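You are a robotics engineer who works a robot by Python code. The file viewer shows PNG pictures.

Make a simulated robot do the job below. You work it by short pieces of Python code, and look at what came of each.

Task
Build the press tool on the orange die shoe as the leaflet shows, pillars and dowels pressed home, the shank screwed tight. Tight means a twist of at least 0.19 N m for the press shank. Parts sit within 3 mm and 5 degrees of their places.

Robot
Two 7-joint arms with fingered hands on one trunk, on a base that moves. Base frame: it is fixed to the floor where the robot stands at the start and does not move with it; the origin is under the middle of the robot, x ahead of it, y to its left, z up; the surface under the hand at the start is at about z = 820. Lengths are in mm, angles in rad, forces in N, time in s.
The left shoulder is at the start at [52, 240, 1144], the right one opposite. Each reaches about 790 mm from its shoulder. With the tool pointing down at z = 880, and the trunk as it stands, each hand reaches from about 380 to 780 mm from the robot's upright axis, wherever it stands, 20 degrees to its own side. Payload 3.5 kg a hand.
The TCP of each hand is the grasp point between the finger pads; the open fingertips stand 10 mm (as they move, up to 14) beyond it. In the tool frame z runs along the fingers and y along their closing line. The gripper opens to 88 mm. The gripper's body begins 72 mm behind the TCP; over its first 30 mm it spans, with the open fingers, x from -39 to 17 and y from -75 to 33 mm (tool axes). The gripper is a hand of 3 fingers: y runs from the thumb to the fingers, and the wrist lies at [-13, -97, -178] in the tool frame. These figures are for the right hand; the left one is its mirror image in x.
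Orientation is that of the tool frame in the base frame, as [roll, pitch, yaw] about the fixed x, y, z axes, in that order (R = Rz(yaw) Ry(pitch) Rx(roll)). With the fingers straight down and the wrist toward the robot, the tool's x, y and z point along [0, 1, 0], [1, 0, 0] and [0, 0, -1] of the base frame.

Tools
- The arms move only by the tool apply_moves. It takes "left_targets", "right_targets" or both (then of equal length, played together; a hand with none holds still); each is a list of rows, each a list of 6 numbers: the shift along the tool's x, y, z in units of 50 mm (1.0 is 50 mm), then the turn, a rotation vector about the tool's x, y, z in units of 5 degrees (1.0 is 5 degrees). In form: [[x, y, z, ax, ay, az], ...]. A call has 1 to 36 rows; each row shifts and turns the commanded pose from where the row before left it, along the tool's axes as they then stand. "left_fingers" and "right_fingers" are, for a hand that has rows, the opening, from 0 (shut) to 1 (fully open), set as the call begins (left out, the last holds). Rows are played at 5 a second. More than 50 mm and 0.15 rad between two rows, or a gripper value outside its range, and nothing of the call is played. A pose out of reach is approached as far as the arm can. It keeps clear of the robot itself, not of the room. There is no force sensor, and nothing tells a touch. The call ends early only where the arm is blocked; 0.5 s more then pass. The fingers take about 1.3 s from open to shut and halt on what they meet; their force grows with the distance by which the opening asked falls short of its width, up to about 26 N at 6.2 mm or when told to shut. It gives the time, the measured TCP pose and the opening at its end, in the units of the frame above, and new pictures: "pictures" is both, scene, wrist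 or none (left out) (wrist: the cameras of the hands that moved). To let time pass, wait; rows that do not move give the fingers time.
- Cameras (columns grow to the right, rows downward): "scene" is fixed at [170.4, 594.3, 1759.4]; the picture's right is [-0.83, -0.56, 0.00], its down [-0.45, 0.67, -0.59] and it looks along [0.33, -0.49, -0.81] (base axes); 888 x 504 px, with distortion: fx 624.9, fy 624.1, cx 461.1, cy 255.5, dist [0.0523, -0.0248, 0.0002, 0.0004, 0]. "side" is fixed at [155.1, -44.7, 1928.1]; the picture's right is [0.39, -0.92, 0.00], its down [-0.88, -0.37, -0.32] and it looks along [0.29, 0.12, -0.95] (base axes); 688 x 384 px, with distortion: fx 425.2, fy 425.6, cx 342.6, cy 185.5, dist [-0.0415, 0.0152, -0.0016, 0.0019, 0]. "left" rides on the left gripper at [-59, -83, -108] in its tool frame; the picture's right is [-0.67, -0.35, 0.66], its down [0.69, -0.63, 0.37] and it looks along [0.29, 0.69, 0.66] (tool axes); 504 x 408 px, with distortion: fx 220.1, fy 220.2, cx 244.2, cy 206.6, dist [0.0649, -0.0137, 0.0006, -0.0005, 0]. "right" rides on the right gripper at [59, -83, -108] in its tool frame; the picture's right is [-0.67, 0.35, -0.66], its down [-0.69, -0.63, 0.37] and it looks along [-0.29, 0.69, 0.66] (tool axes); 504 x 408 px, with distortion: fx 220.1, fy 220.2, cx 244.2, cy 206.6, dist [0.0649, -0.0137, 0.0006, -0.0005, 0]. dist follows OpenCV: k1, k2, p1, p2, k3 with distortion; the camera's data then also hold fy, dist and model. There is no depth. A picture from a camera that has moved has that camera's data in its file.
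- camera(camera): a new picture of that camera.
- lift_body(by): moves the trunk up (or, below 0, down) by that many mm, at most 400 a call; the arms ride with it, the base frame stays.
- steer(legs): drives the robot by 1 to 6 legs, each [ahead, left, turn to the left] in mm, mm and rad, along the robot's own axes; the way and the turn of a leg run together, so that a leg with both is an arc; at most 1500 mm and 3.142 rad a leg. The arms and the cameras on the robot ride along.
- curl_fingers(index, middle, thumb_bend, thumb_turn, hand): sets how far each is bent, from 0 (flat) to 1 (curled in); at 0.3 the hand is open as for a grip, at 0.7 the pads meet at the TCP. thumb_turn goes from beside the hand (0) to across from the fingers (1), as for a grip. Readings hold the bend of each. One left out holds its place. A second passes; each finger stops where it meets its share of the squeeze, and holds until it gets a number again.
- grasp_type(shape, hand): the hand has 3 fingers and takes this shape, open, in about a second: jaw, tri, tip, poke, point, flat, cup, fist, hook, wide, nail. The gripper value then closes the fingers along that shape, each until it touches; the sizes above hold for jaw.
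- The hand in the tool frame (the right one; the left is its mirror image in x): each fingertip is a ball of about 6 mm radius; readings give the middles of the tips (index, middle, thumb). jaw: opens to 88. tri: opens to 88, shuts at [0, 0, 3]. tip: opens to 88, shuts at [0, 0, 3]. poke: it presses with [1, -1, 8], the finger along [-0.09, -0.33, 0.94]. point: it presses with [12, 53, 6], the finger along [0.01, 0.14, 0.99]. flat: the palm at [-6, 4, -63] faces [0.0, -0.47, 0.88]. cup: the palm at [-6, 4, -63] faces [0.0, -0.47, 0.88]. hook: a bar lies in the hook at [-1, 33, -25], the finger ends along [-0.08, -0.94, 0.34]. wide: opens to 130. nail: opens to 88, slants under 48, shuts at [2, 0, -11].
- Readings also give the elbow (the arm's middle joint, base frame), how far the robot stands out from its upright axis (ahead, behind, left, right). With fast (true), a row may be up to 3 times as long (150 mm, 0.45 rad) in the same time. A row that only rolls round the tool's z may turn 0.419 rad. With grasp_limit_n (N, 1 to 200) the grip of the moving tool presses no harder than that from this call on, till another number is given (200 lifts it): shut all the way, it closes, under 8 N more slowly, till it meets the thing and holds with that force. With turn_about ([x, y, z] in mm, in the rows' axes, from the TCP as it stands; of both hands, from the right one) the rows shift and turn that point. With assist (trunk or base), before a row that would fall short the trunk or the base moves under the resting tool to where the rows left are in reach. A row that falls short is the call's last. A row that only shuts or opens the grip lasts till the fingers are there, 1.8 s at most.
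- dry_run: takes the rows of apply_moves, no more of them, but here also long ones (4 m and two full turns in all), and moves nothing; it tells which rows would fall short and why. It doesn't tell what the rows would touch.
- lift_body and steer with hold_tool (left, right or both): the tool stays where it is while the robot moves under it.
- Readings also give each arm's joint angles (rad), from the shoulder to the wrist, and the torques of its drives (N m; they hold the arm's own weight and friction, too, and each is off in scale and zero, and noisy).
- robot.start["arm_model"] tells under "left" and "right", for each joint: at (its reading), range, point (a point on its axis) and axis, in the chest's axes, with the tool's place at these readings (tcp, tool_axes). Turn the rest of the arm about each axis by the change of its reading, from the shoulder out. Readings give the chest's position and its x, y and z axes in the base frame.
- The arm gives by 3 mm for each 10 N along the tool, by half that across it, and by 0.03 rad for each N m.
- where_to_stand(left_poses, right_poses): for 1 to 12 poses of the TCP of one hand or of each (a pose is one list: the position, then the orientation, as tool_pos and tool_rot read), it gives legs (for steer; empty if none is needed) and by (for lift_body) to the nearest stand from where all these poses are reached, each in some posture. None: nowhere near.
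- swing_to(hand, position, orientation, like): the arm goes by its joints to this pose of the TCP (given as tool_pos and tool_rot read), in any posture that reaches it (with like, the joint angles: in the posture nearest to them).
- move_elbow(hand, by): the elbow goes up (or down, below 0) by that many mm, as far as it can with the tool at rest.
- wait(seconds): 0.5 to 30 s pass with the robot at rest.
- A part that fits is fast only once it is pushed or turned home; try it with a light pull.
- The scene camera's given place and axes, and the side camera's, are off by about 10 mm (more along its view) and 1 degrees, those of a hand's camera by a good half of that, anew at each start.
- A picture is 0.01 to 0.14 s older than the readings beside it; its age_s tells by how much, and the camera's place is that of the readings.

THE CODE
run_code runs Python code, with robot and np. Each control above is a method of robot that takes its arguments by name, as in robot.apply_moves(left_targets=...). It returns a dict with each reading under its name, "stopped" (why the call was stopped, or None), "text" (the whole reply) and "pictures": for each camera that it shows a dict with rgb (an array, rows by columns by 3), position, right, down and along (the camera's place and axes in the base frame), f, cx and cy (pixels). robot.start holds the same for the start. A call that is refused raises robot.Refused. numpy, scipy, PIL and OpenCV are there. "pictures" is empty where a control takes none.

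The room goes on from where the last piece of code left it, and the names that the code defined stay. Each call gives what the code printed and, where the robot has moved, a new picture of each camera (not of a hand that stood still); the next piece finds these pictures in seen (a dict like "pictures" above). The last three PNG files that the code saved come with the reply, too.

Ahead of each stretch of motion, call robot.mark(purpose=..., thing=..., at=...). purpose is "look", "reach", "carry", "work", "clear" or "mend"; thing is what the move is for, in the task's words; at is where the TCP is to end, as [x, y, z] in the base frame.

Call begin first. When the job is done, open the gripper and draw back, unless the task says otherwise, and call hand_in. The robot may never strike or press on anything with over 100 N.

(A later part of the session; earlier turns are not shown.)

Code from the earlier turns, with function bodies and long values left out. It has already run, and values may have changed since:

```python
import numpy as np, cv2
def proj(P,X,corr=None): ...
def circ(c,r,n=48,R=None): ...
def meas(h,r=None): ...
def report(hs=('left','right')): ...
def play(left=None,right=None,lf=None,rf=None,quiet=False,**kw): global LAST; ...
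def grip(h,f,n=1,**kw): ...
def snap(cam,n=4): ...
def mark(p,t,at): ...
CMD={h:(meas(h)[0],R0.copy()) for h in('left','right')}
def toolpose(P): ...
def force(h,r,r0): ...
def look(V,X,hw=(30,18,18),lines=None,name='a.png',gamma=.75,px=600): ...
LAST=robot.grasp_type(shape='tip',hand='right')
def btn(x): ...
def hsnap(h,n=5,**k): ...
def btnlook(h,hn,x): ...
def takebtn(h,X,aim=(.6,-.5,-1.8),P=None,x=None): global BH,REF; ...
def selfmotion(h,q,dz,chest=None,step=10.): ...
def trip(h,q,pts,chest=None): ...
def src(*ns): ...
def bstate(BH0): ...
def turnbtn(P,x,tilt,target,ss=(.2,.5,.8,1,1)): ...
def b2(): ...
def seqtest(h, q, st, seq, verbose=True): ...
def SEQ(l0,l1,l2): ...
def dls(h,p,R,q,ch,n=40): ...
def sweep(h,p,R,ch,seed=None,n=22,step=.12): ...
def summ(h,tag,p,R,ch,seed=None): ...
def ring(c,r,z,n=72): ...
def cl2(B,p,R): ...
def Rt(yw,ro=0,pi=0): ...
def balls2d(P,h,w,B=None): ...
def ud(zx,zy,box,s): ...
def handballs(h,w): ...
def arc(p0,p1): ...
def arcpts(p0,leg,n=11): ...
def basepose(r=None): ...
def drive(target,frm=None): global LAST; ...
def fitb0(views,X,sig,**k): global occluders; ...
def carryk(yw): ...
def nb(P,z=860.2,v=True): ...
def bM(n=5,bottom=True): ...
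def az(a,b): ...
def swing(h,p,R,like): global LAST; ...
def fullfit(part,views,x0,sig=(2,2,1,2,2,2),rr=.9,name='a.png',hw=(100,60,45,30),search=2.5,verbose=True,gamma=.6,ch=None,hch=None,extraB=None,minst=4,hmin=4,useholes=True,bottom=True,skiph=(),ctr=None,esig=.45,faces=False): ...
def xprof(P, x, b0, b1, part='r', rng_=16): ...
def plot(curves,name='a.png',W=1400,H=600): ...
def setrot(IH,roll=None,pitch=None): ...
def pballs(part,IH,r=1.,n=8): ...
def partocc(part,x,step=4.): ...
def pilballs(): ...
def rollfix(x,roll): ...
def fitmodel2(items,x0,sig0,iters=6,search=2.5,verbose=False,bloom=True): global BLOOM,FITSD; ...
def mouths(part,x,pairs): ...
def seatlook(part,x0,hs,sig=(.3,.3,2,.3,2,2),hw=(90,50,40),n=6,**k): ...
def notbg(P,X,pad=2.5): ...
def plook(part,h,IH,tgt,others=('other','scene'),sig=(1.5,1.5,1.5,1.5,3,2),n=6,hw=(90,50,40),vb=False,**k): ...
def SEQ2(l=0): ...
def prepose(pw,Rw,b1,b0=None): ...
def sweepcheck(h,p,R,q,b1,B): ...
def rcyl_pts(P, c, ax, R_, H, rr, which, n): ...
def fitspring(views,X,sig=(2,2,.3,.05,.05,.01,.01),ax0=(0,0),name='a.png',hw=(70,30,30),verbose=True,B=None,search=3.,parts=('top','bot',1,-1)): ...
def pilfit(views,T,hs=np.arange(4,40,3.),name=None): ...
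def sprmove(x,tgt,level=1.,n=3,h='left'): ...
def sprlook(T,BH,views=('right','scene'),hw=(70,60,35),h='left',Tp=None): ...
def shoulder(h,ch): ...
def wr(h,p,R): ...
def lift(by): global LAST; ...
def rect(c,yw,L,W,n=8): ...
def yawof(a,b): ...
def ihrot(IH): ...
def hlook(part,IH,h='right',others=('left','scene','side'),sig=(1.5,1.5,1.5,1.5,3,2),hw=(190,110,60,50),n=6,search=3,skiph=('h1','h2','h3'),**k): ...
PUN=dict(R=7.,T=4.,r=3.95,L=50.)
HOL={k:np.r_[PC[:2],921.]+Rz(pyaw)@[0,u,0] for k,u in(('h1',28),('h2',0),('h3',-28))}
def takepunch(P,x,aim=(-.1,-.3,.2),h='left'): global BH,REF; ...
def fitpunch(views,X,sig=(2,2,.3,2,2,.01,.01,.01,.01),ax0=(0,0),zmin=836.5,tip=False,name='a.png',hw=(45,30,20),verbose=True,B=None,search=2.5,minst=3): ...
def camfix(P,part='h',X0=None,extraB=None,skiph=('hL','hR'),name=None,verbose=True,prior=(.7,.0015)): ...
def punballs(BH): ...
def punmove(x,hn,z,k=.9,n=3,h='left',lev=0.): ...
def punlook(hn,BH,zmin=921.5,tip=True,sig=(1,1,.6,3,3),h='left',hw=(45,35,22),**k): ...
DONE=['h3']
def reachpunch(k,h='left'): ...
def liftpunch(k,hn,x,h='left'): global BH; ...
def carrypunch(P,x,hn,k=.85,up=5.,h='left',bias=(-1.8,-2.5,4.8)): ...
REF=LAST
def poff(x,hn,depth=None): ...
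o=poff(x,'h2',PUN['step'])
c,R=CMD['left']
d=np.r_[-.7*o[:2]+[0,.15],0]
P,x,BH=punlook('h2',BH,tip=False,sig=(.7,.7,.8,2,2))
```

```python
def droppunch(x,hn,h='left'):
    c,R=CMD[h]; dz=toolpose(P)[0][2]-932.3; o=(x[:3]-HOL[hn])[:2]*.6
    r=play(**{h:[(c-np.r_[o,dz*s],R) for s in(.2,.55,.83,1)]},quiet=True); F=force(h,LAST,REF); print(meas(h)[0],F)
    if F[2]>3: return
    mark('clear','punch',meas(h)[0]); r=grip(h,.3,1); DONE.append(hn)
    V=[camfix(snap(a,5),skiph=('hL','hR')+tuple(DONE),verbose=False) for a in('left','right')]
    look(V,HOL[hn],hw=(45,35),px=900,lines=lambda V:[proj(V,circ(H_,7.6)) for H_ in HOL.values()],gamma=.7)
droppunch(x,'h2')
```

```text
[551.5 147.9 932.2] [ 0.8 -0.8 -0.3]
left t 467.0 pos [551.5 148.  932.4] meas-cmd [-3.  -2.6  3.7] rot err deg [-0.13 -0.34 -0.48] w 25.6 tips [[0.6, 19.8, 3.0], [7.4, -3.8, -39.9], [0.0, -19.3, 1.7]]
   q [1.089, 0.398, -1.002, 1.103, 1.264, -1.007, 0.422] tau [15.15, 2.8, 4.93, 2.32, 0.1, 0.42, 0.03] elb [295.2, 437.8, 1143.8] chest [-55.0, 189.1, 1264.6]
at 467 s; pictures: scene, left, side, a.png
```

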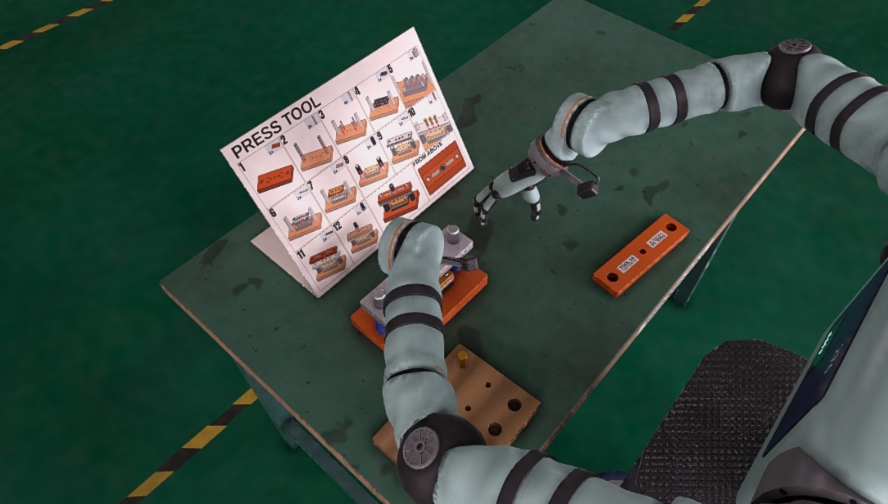

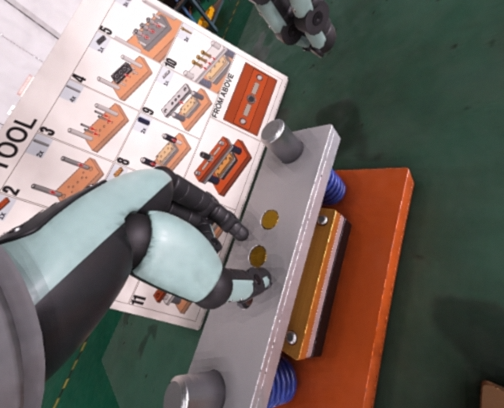

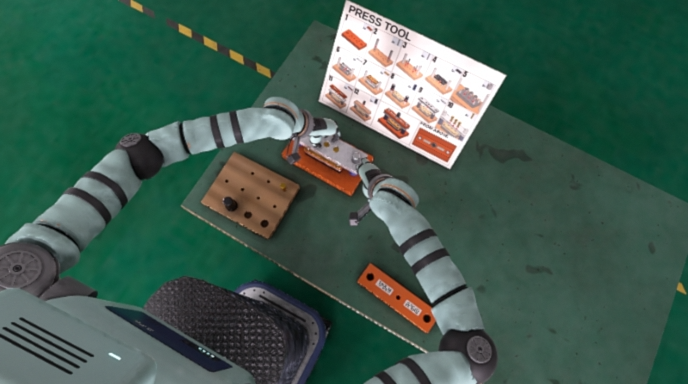

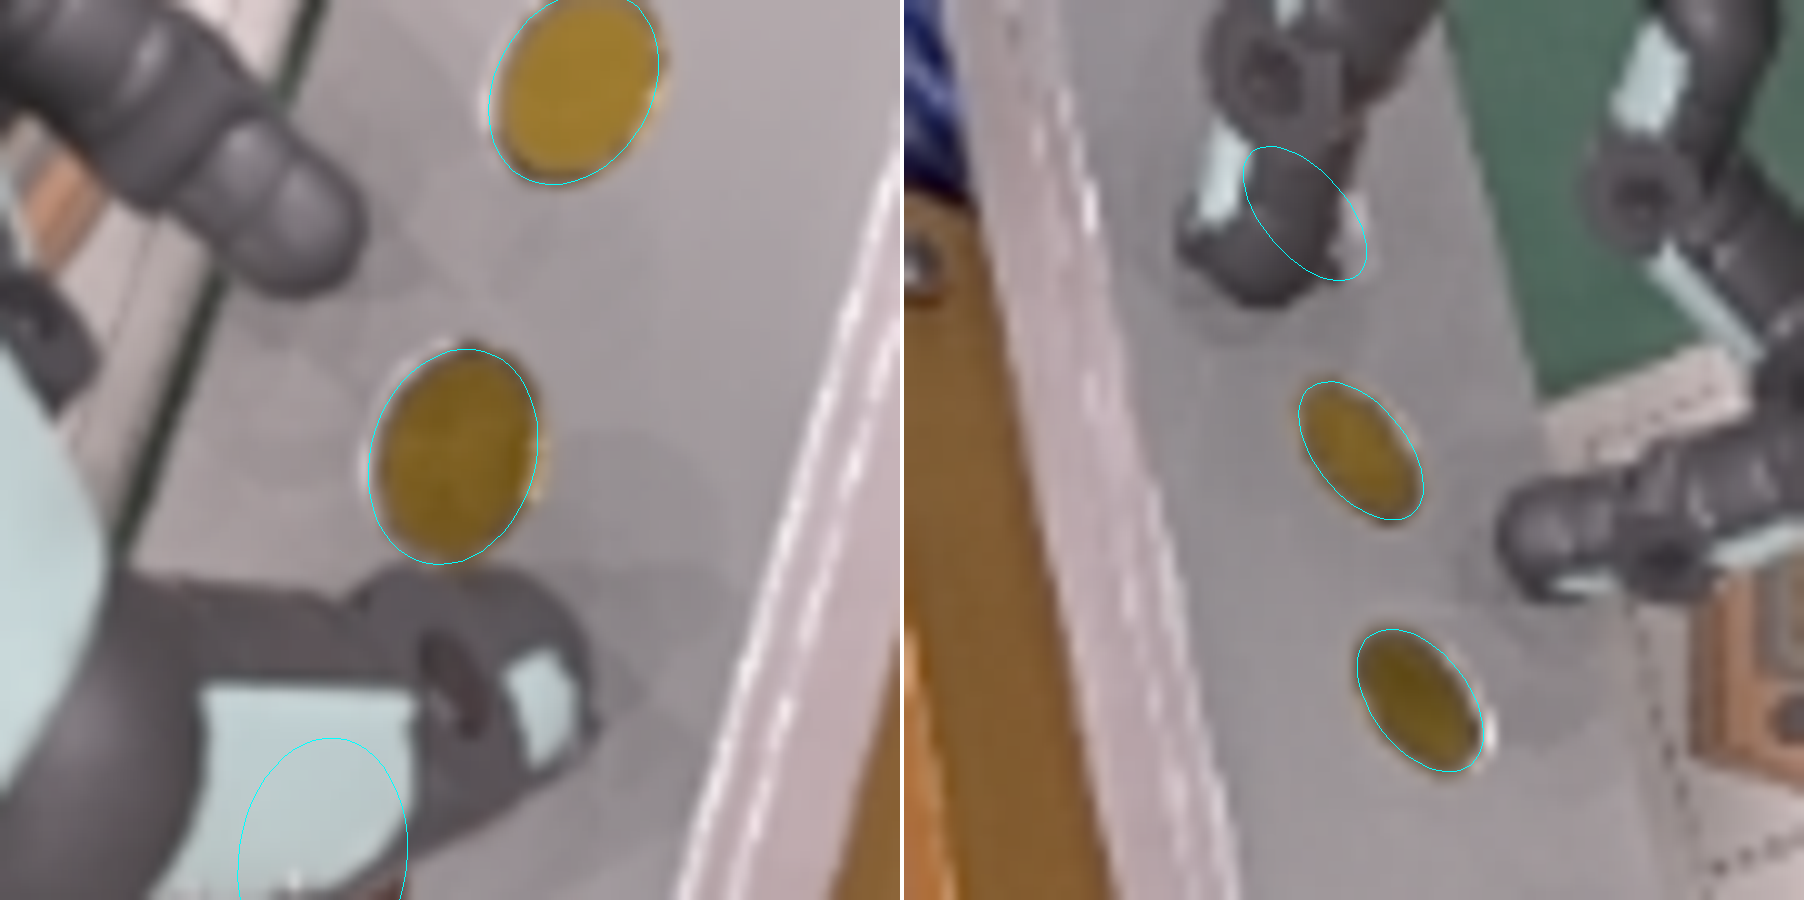

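```python
P,x=reachpunch('pu1'); P,x=takepunch(P,x,aim=(-.1,-.3,.4))
if x is not None: P,x=liftpunch('pu1','h1',x)
```

```text
room [('hold6', 5.4), ('hold7', 5.4), ('hold8', 5.4)]
left t 469.7 pos [421.1 212.3 888.9] meas-cmd [ 0.9 -3.6  2. ] rot err deg [-0.27 -0.1  -0.42] w 28.7 tips [[0.2, 21.0, 4.7], [6.9, -3.6, -38.9], [0.0, -20.8, 2.2]]
   q [0.757, 0.688, -1.042, 1.773, 0.953, -1.101, 0.813] tau [11.81, 2.89, 5.21, 2.74, -0.06, 0.28, 0.06] elb [234.3, 546.7, 1096.6] chest [-55.8, 189.7, 1263.1]
punch [422.36 216.02 874.1    0.27   0.36   7.45   3.8    4.72  49.5 ] sd [0.23 0.15 0.2  0.98 0.63 0.01 0.01 0.01 0.01] [('le', 28)] [-0.15]
[ 3.7  -1.2  14.65]
in tool [-1.39  0.78  0.87] F [0.  0.2 0.6]
in tool [ 0.66 -0.57  1.87] F [-0.2  0.3  0.4]
in tool [-0.71 -0.26 -0.51] F [ 0.7 -0.6 -0.5]
left t 473.8 pos [421.8 215.8 873.6] meas-cmd [-0.6 -2.6  2.5] rot err deg [-0.27 -0.1  -0.42] w 8.9 tips [[-1.4, 9.0, 4.1], [7.1, -2.3, -47.2], [0.0, -13.2, 2.4]]
   q [0.738, 0.681, -1.049, 1.738, 0.93, -1.058, 0.78] tau [11.4, 2.99, 5.22, 2.91, -0.02, 0.38, 0.03] elb [226.6, 549.1, 1093.7] chest [-55.8, 189.8, 1263.1]
punch [420.16 217.15 874.08   2.22   3.64   7.45   3.8    4.72  49.5 ] sd [0.28 0.18 0.2  2.56 0.84 0.01 0.01 0.01 0.01] [('le', 24)] [-0.26]
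held [-0.42 -1.19 -0.65] [ 0.039 -0.005 -0.999]
punch [418.63 216.44 901.46 -17.1   15.36   7.45   3.8    4.72  49.5 ] sd [0.1  0.1  0.1  0.3  0.3  0.01 0.01 0.01 0.01] [('le', 46), ('ri', 59)] [-0.26 -0.24]
[-1.01 -1.33 -2.35] [-0.016 -0.218 -0.976] 9.0
at 475 s; pictures: scene, left, side, b.png, a.png
```

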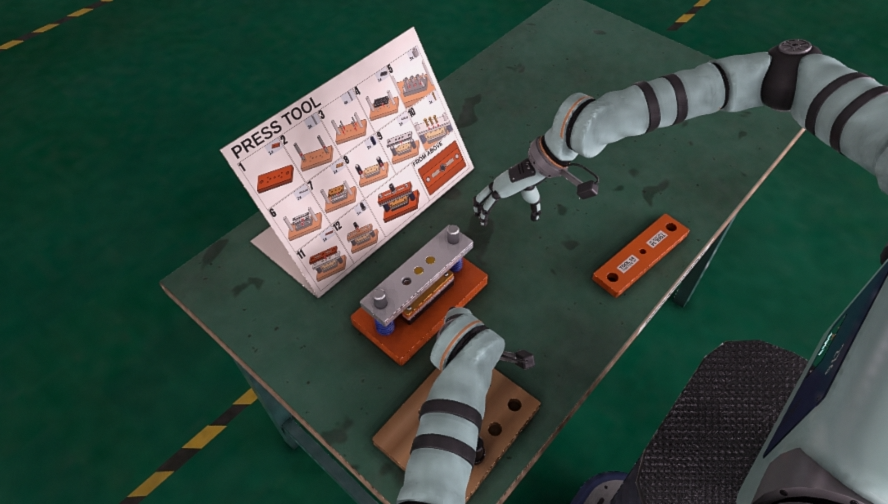

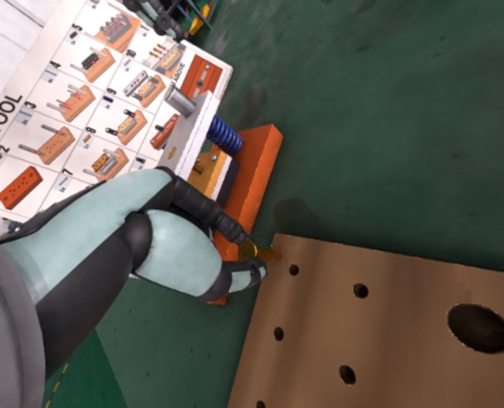

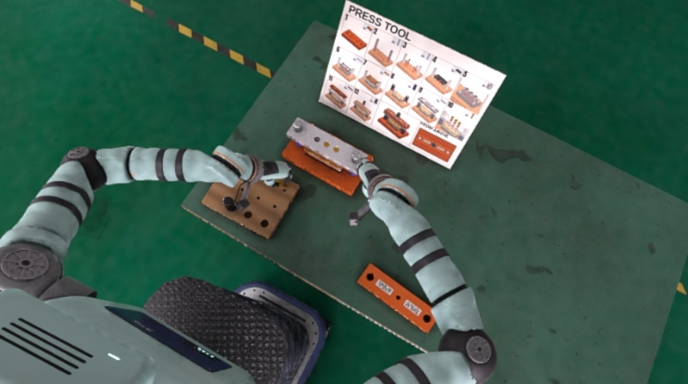

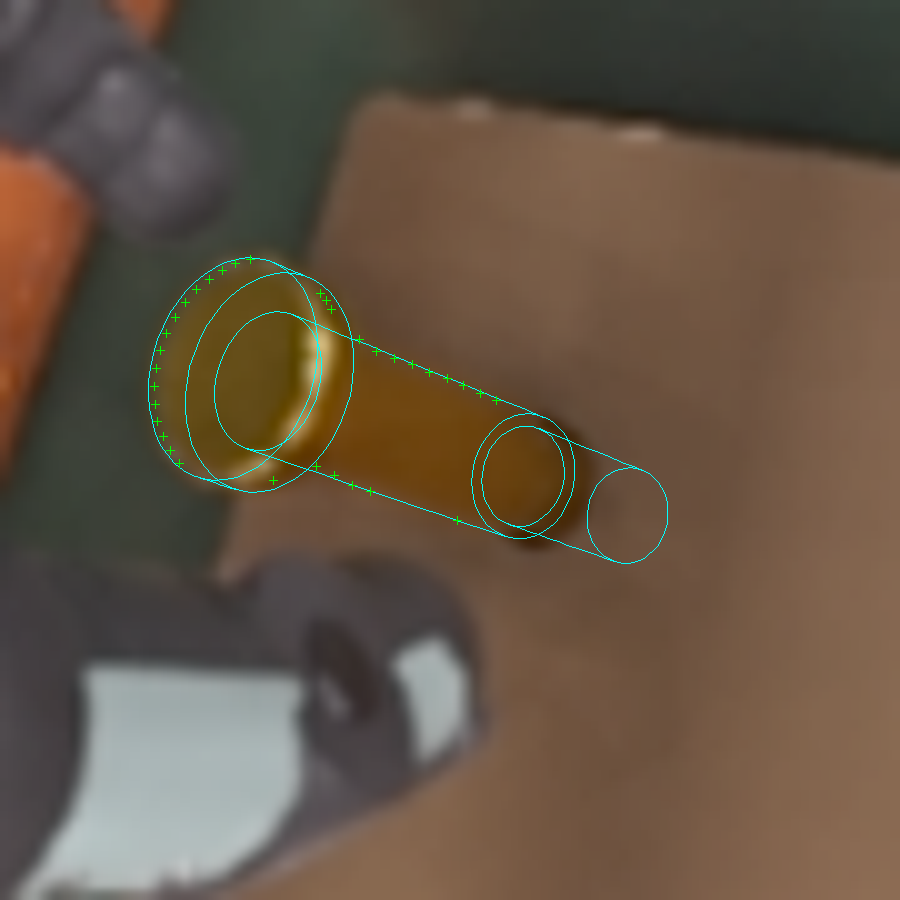

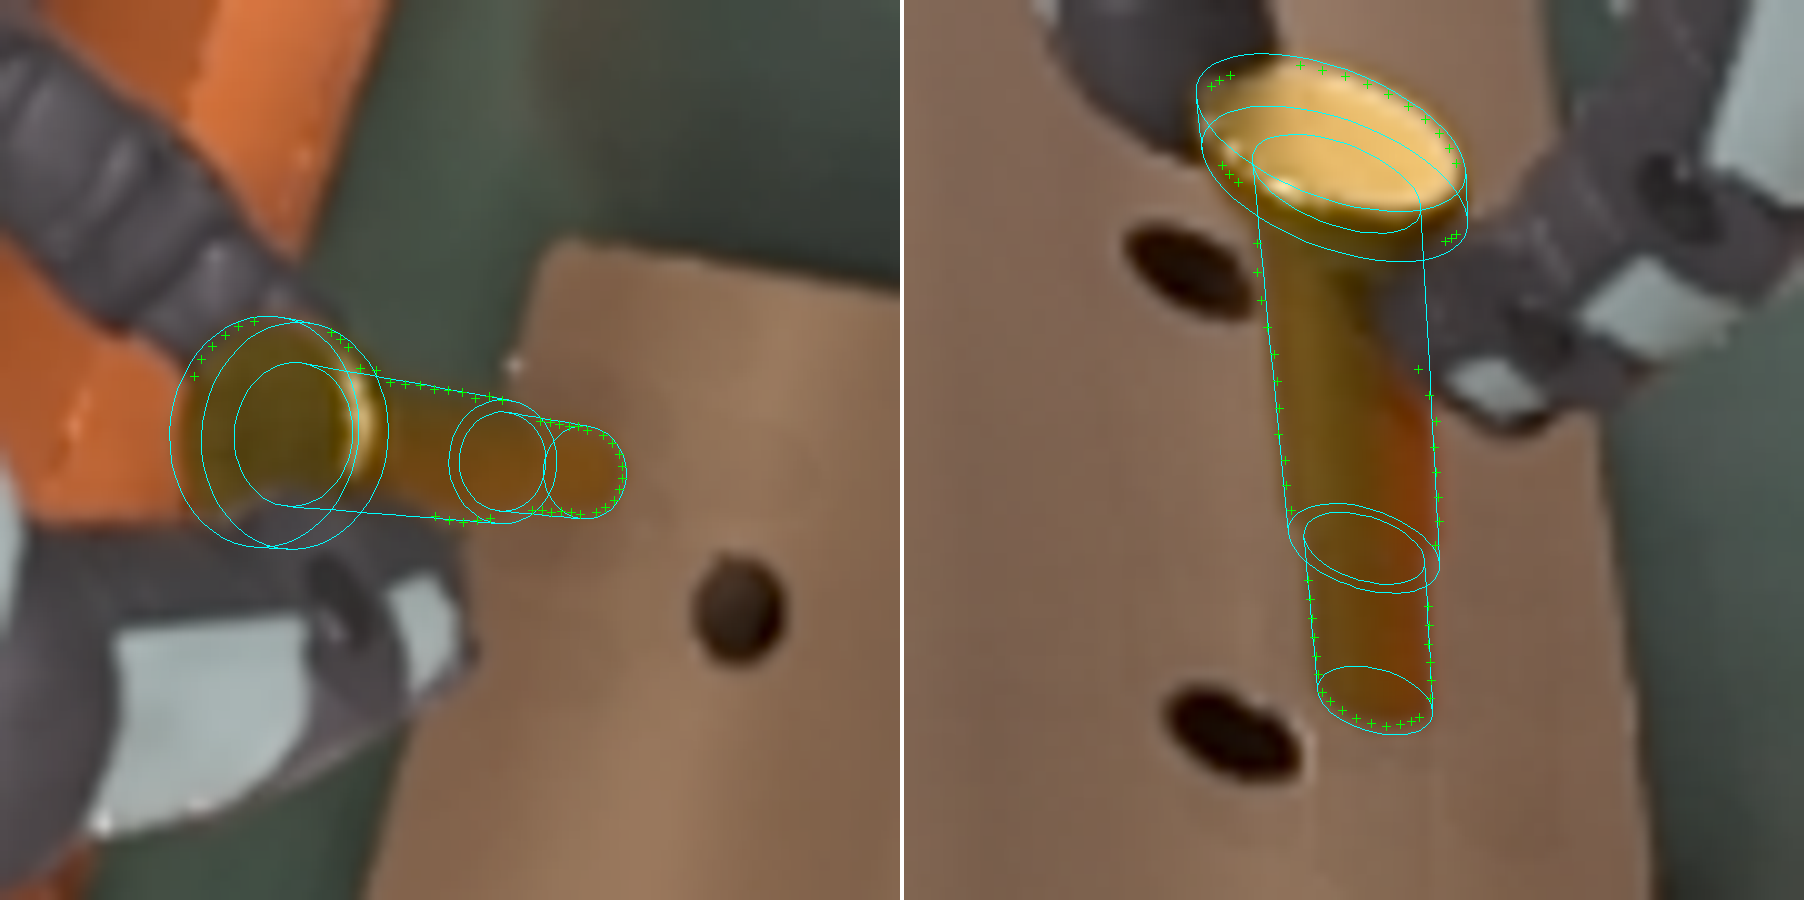

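```python
r=carrypunch(P,x,'h1',k=1.,up=7.,bias=(-1.5,-3,4.8)); REF=LAST
if r: P,x,BH=punlook('h1',BH,sig=(1.5,1.5,1,5,5)); print(BH)
```

```text
room [('hold6', 1.4), ('hold7', 1.4), ('hold8', 1.4)]
left t 477.3 pos [557.8 176.6 974.1] meas-cmd [-0.5 -1.6  4. ] rot err deg [-0.29 -0.12 -0.55] w 9.2 tips [[-0.5, 8.0, 4.2], [7.1, -2.3, -47.2], [-1.8, -12.9, 1.6]]
   q [1.241, 0.38, -0.99, 0.942, 1.548, -1.337, 0.405] tau [15.86, 3.94, 4.71, 1.88, 0.07, 0.4, 0.07] elb [313.2, 418.8, 1183.0] chest [-55.5, 190.5, 1262.5]
d [-0.1 -0.7  0.2] [-0.4  0.5 -0.3] point [0.35 0.13 7.24] shoulder [ 0.17 -0.17 22.23] rigid [0.62 0.14 5.85] head [-0.24 -0.84 56.72] lean [-1.2 -2. ] F [0. 0. 0.]
(array([-2.24615111, -1.4797873 , -3.70347432]), array([-0.03679085, -0.21075511, -0.97684631]))
at 477 s; pictures: scene, left, side, a.png
```

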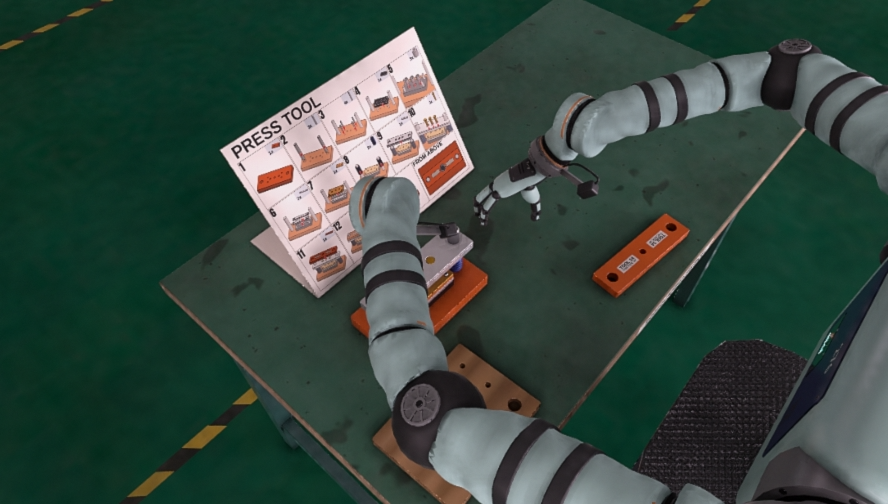

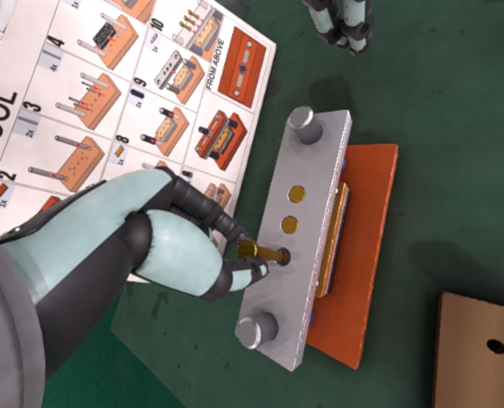

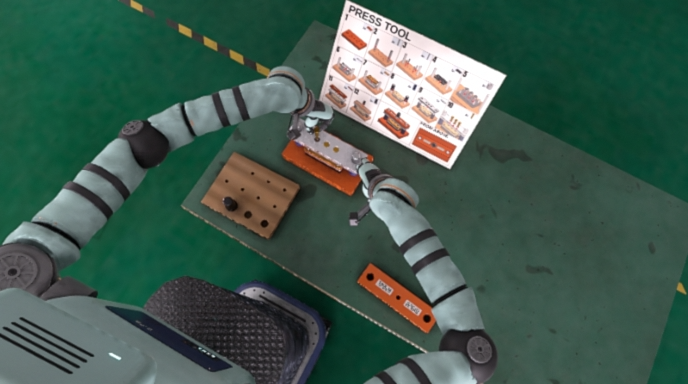

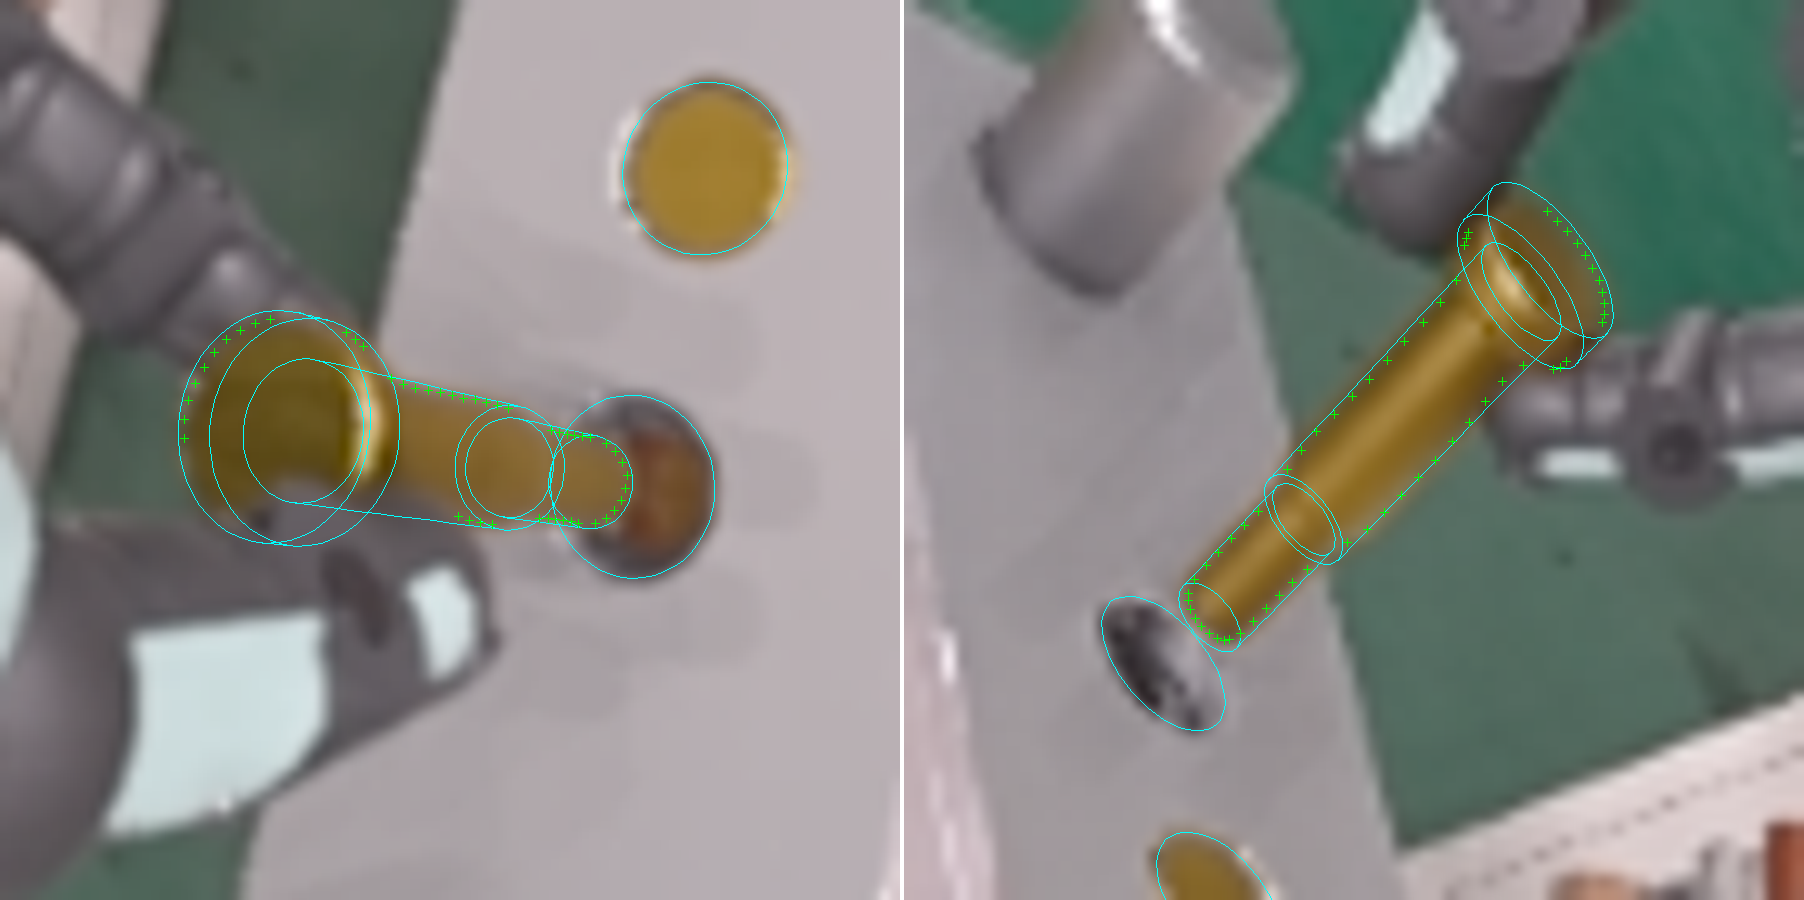

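```python
r=punmove(x,'h1',-2.,k=.5,n=2); P,x,BH=punlook('h1',BH,zmin=919,tip=False,sig=(.8,.8,.5,2,2)); print(BH)
if np.hypot(*poff(x,'h1')[:2])<1.05:
    r=punmove(x,'h1',-7.5,k=.5,n=2); P,x,BH=punlook('h1',BH,tip=False,sig=(.8,.8,.6,2,2)); print(BH)
```

```text
d [-0.3  0.2 -0.5] [-0.5  0.6 -0.1] point [-0.97 -0.16 -2.36] shoulder [-1.01 -0.39 12.64] rigid [-0.89 -0.21 -1.96] head [-1.11 -0.92 47.13] lean [-0.3 -1.5] F [ 0.5 -0.5 -1. ]
(array([-1.79288022, -1.37398554, -3.32025414]), array([-0.02740067, -0.20856576, -0.97762443]))
d [ 0.7 -0.2 -0.1] [-0.4  0.5 -0.3] point [-0.33  0.11 -7.41] shoulder [-0.66  0.16  7.59] rigid [-0.92  0.76 -7.25] head [-1.4   0.29 42.08] lean [-2.2  0.4] F [ 0.3 -0.3  0.5]
(array([-1.79880207, -1.7292083 , -3.06922982]), array([-0.02719273, -0.23384486, -0.97189358]))
at 480 s; pictures: scene, left, side, a.png
```

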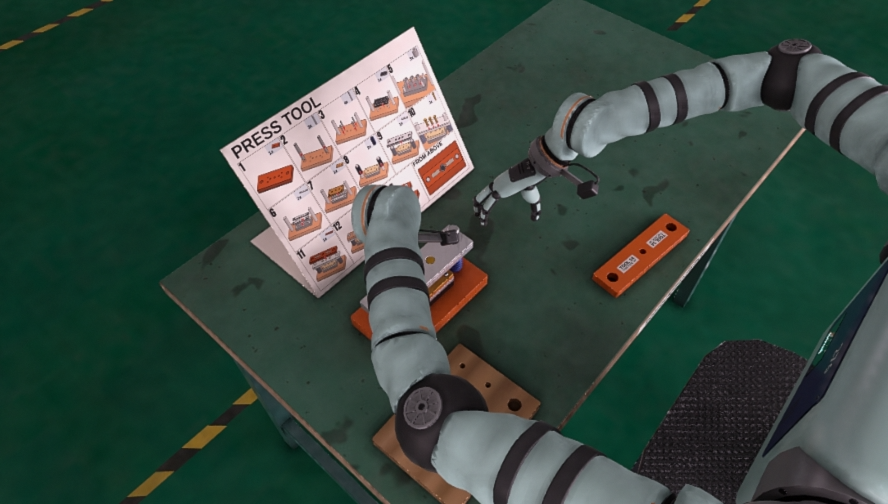

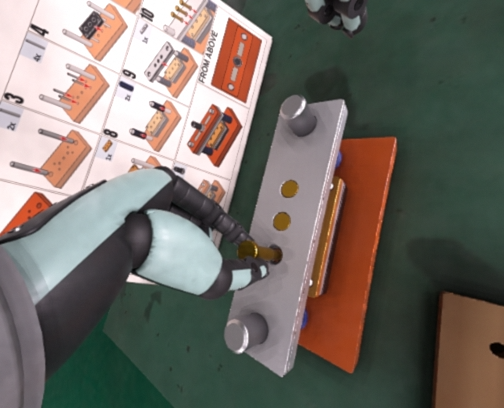

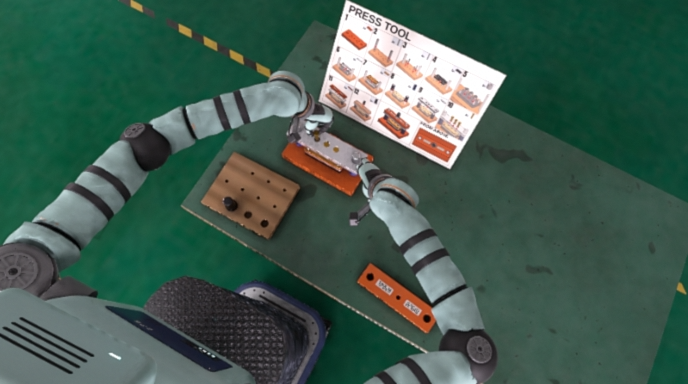

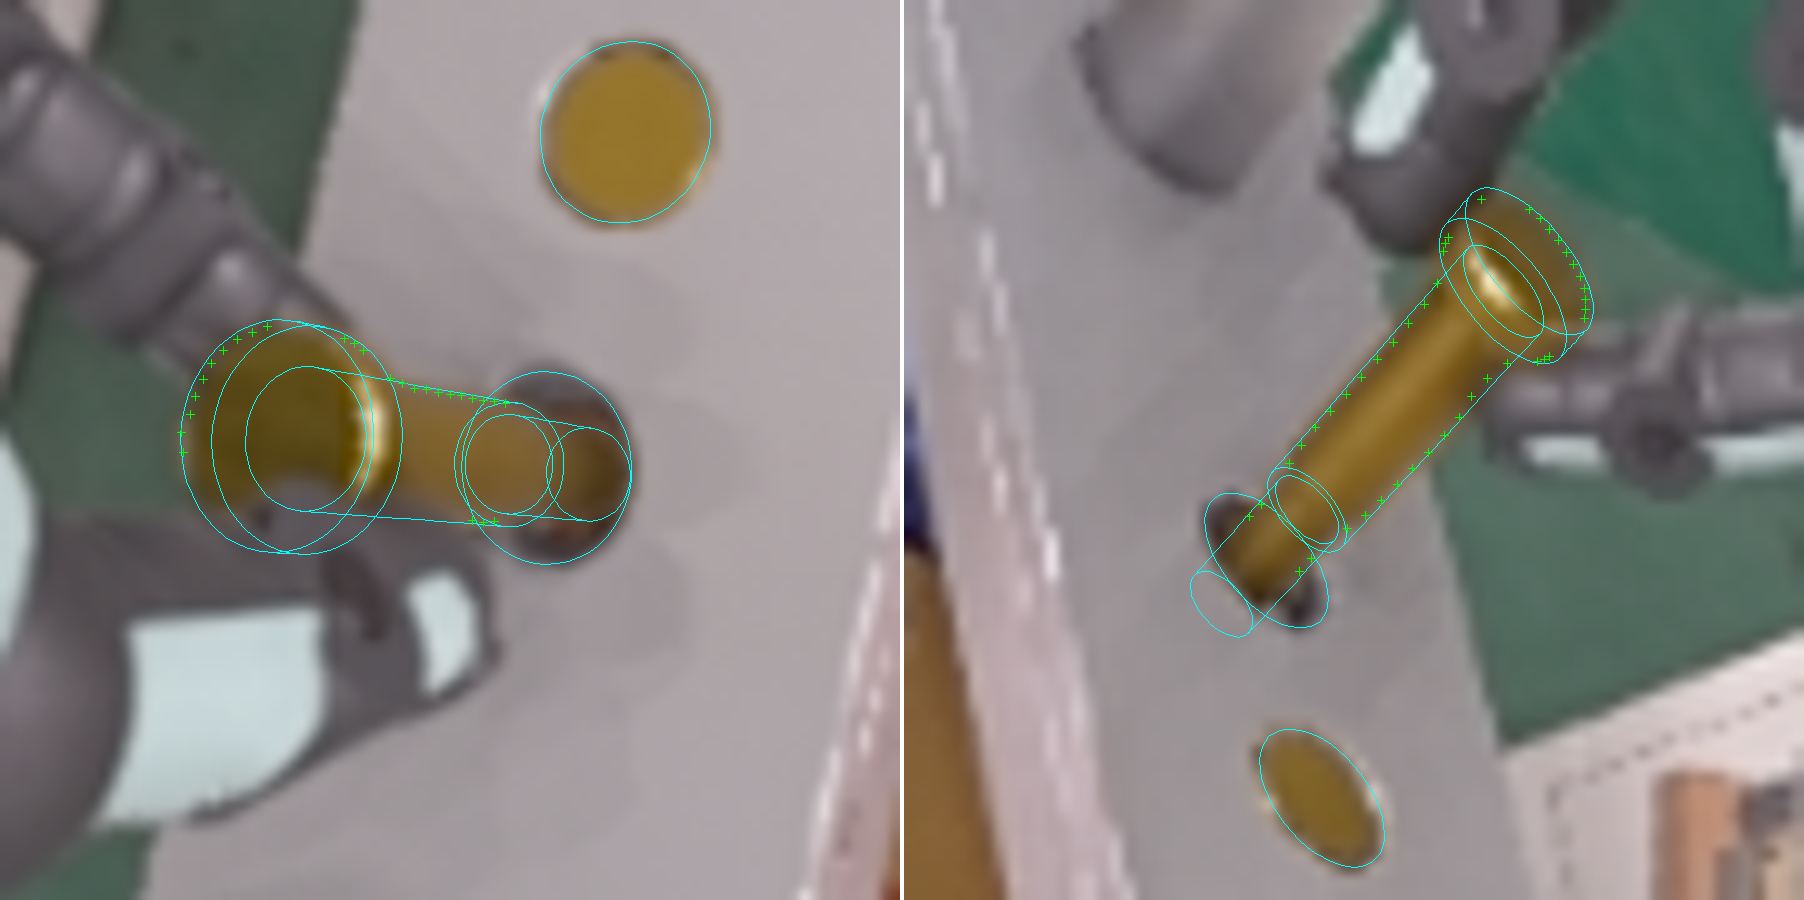

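```python
o=poff(x,'h1',PUN['step']); c,R=CMD['left']; d=np.r_[-1.*o[:2],0]
r=play(left=[(c+d-[0,0,z],R) for z in(3,7.5,11.5,14.5)],quiet=True); P,x,BH=punlook('h1',BH,tip=False,sig=(.7,.7,.8,2,2)); print(BH)
```

```text
d [-0.   0.1 -0.7] [-0.5  0.7  0. ] point [  1.43  -0.77 -20.89] shoulder [ 1.09 -0.73 -5.89] rigid [  1.19  -0.67 -21.05] head [ 0.29 -0.63 28.6 ] lean [-2.3  0.3] F [ 0.9 -0.2 -0.7]
(array([-1.77325156, -1.54224289, -3.26931888]), array([-0.02902352, -0.23419861, -0.97175544]))
at 481 s; pictures: scene, left, side, a.png
```

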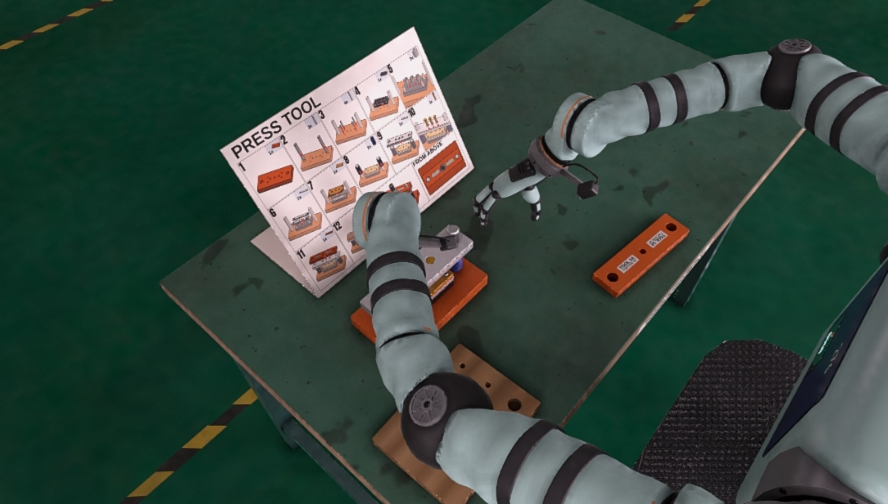

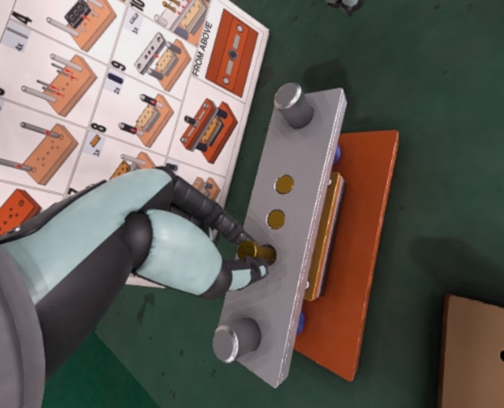

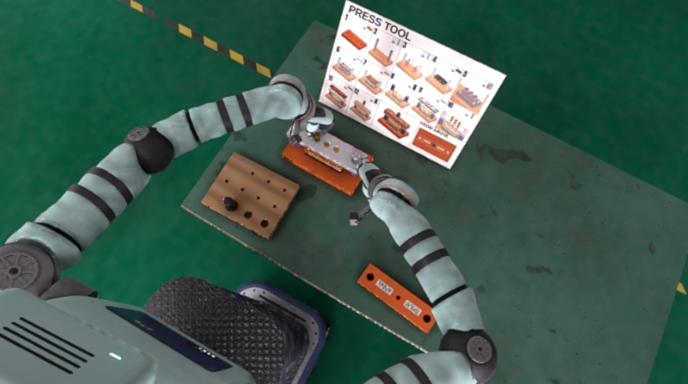

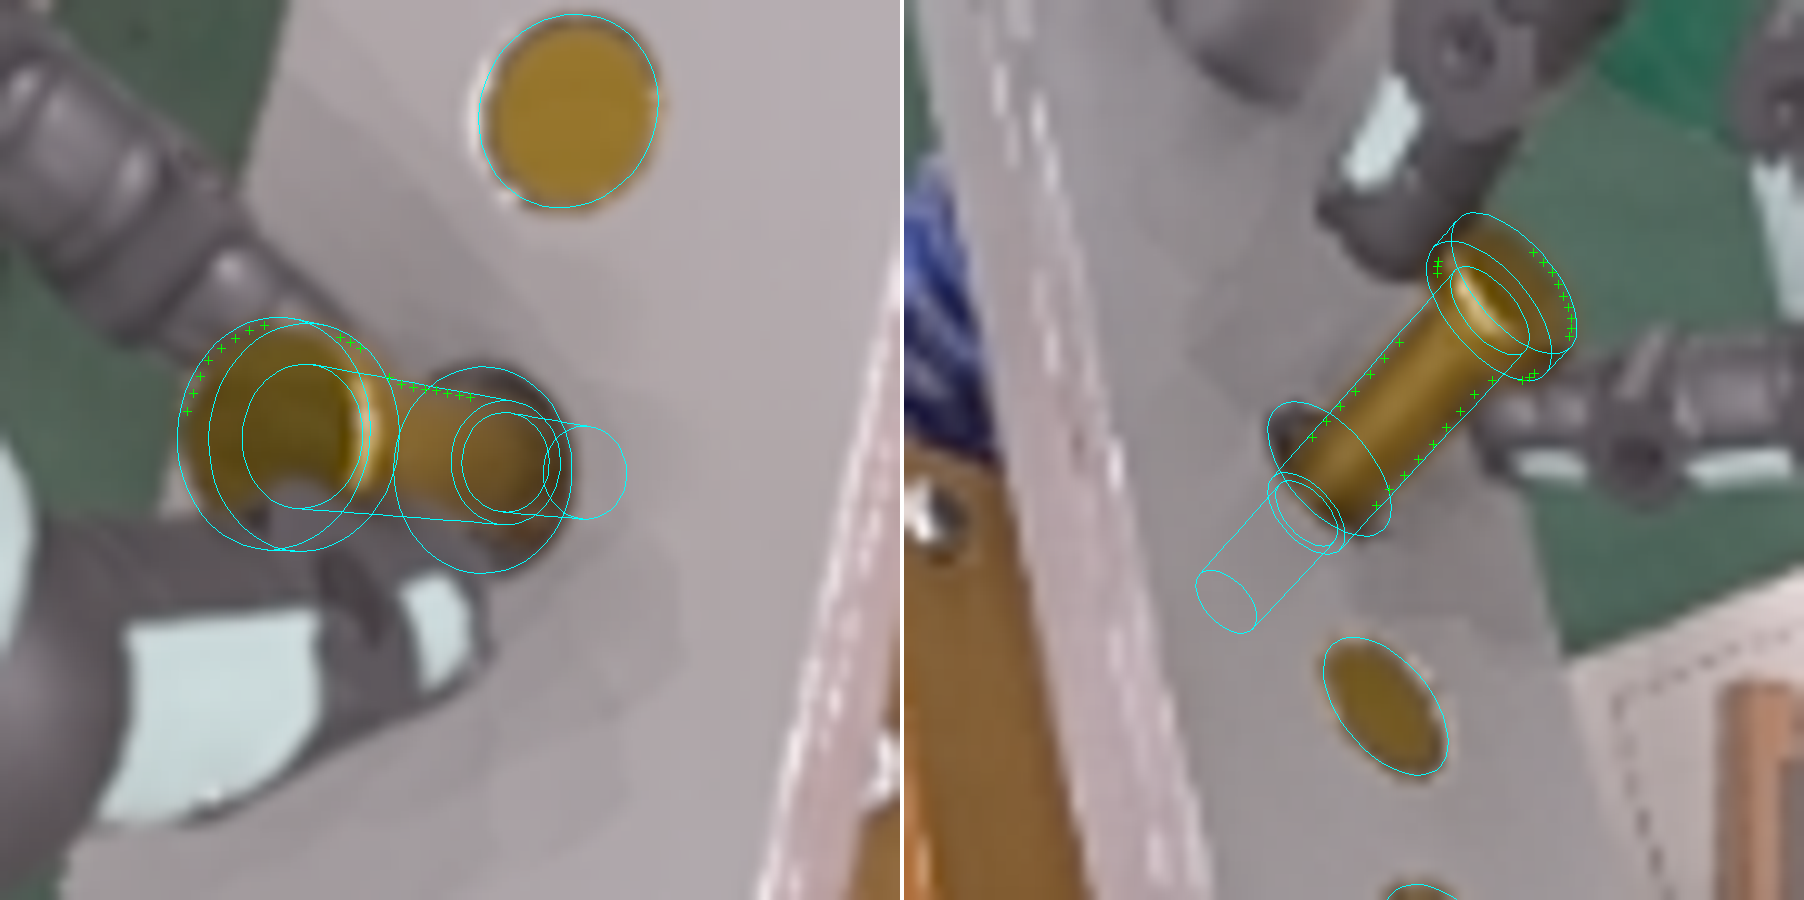

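```python
c,R=CMD['left']; r=play(left=[(c+[-.7,.5,-z],R) for z in(0,2,4.5)],quiet=True); P,x,BH=punlook('h1',BH,tip=False,sig=(.7,.7,.8,2,2)); print(BH)
```

```text
d [ 0.1 -0.5 -0.9] [-0.6  0.4 -0.2] point [  0.44  -0.07 -25.06] shoulder [ -0.02  -0.56 -10.07] rigid [  0.29  -1.66 -25.2 ] head [-1.06 -1.7  24.39] lean [-3.  -3.3] F [ 0.5  0.3 -0.3]
(array([-2.01734146, -1.59730941, -3.34769702]), array([-0.05927912, -0.21398376, -0.97503689]))
at 482 s; pictures: scene, left, side, a.png
```

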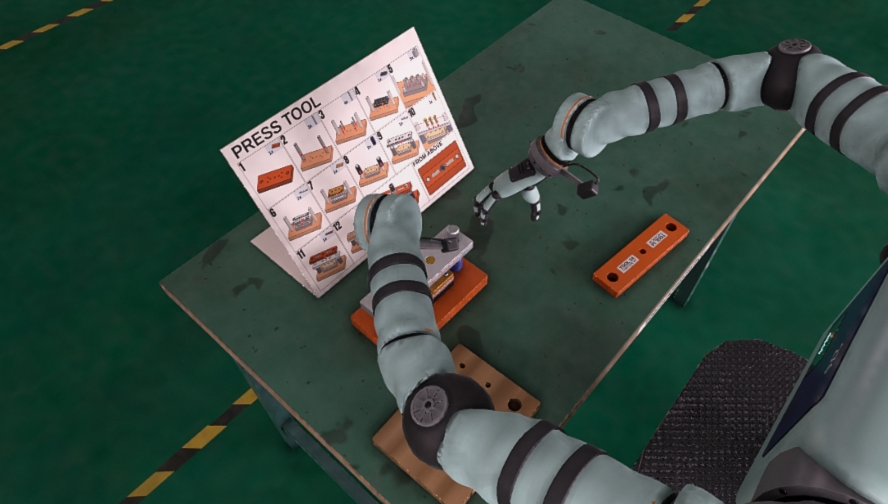

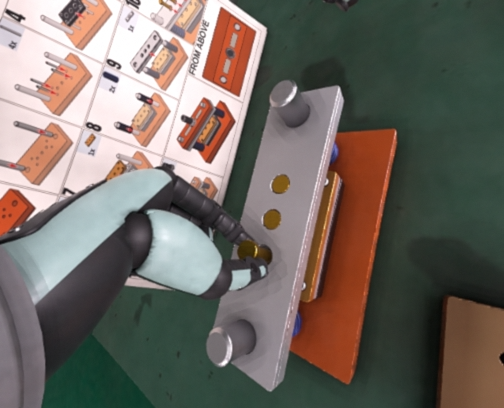

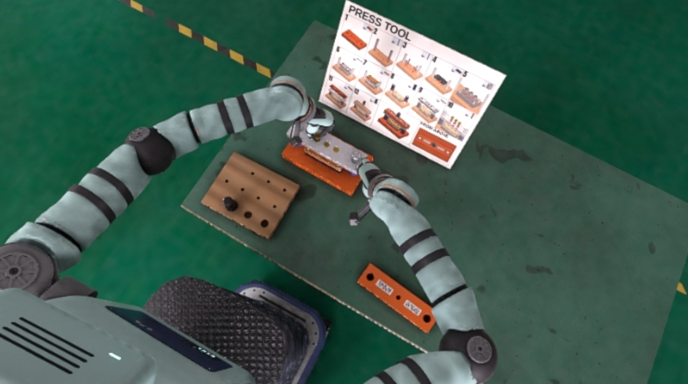

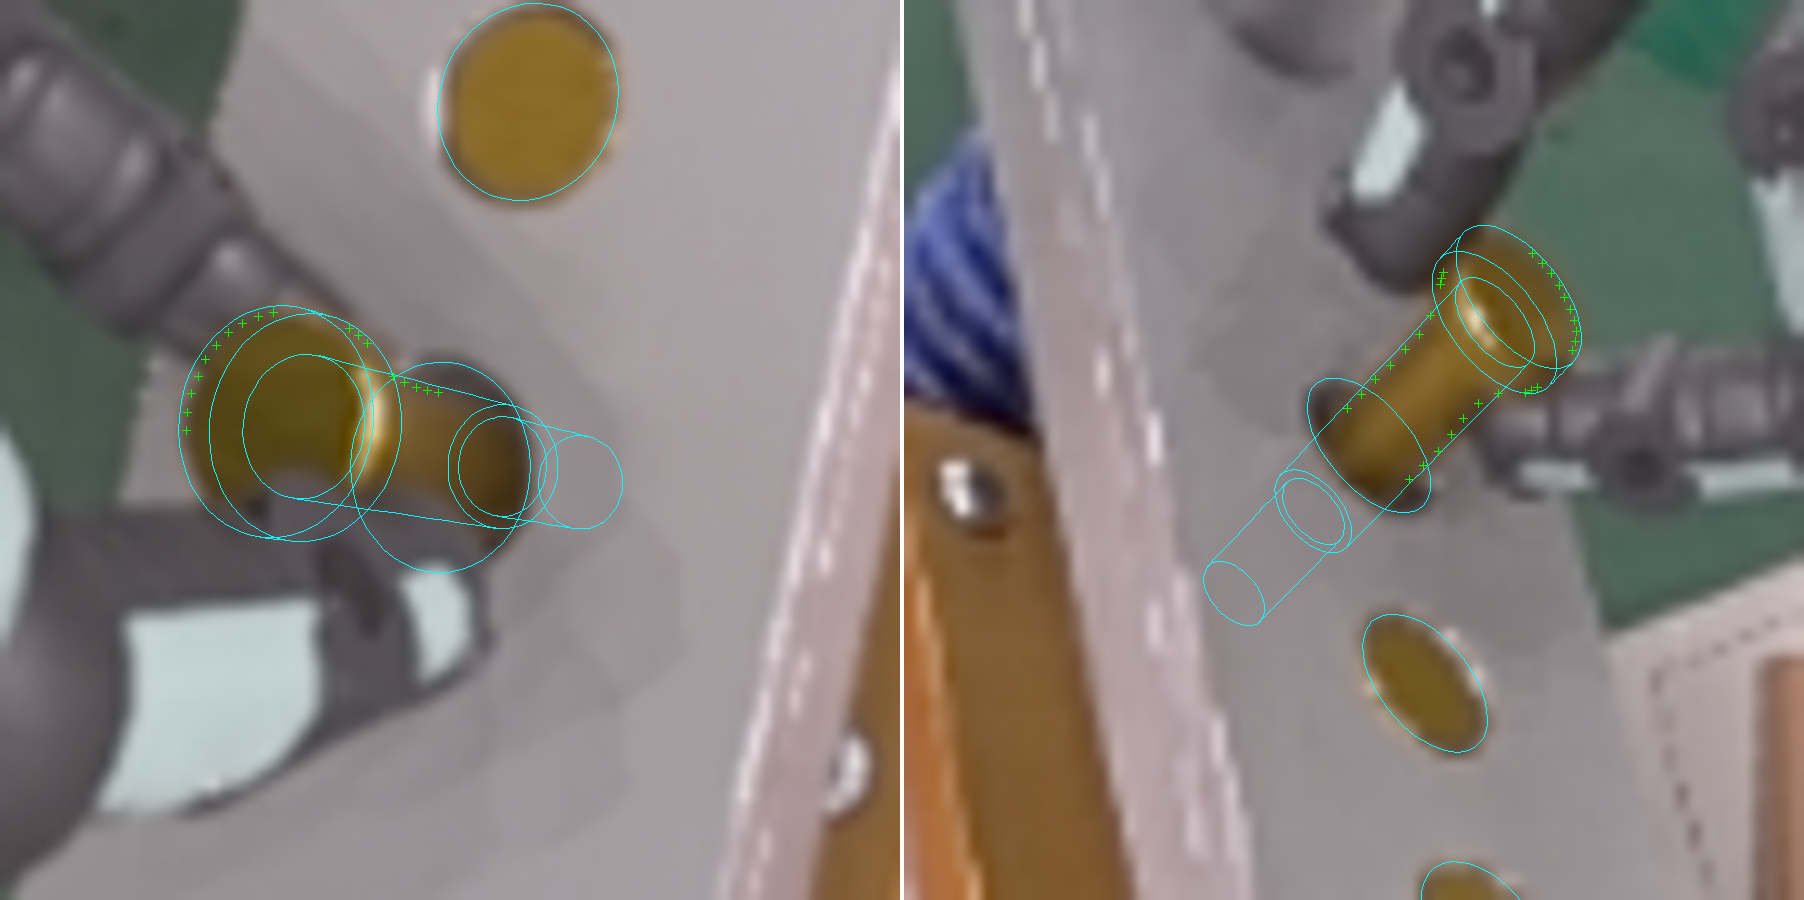

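```python
c,R=CMD['left']; r=play(left=[(c+[.7,1.2,-z],R) for z in(2.5,5.5,7.5)],quiet=True); F=force('left',LAST,REF); print(meas('left')[0],F)
if F[2]<3:
    mark('clear','punch',meas('left')[0]); r=grip('left',.29,1); DONE.append('h1')
    V=[camfix(snap(a,5),skiph=('hL','hR')+tuple(DONE),verbose=False) for a in('left','right')]
    look(V,HOL['h1'],hw=(45,35),px=900,lines=lambda V:[proj(V,circ(H_,7.6)) for H_ in HOL.values()],gamma=.7)
```

```text
[556.4 175.6 932.9] [ 1.  -0.2  0.7]
left t 484.2 pos [556.5 176.3 935.9] meas-cmd [-2.8 -3.4  6.7] rot err deg [-0.37 -0.2  -0.55] w 29.7 tips [[0.1, 20.9, 3.2], [7.0, -2.4, -40.0], [0.2, -19.7, 2.9]]
   q [1.194, 0.335, -0.997, 0.864, 1.494, -1.248, 0.328] tau [14.7, 2.96, 3.68, 1.27, -0.02, 0.23, 0.01] elb [305.1, 408.1, 1165.1] chest [-56.3, 190.3, 1264.6]
at 484 s; pictures: scene, left, side, a.png
```

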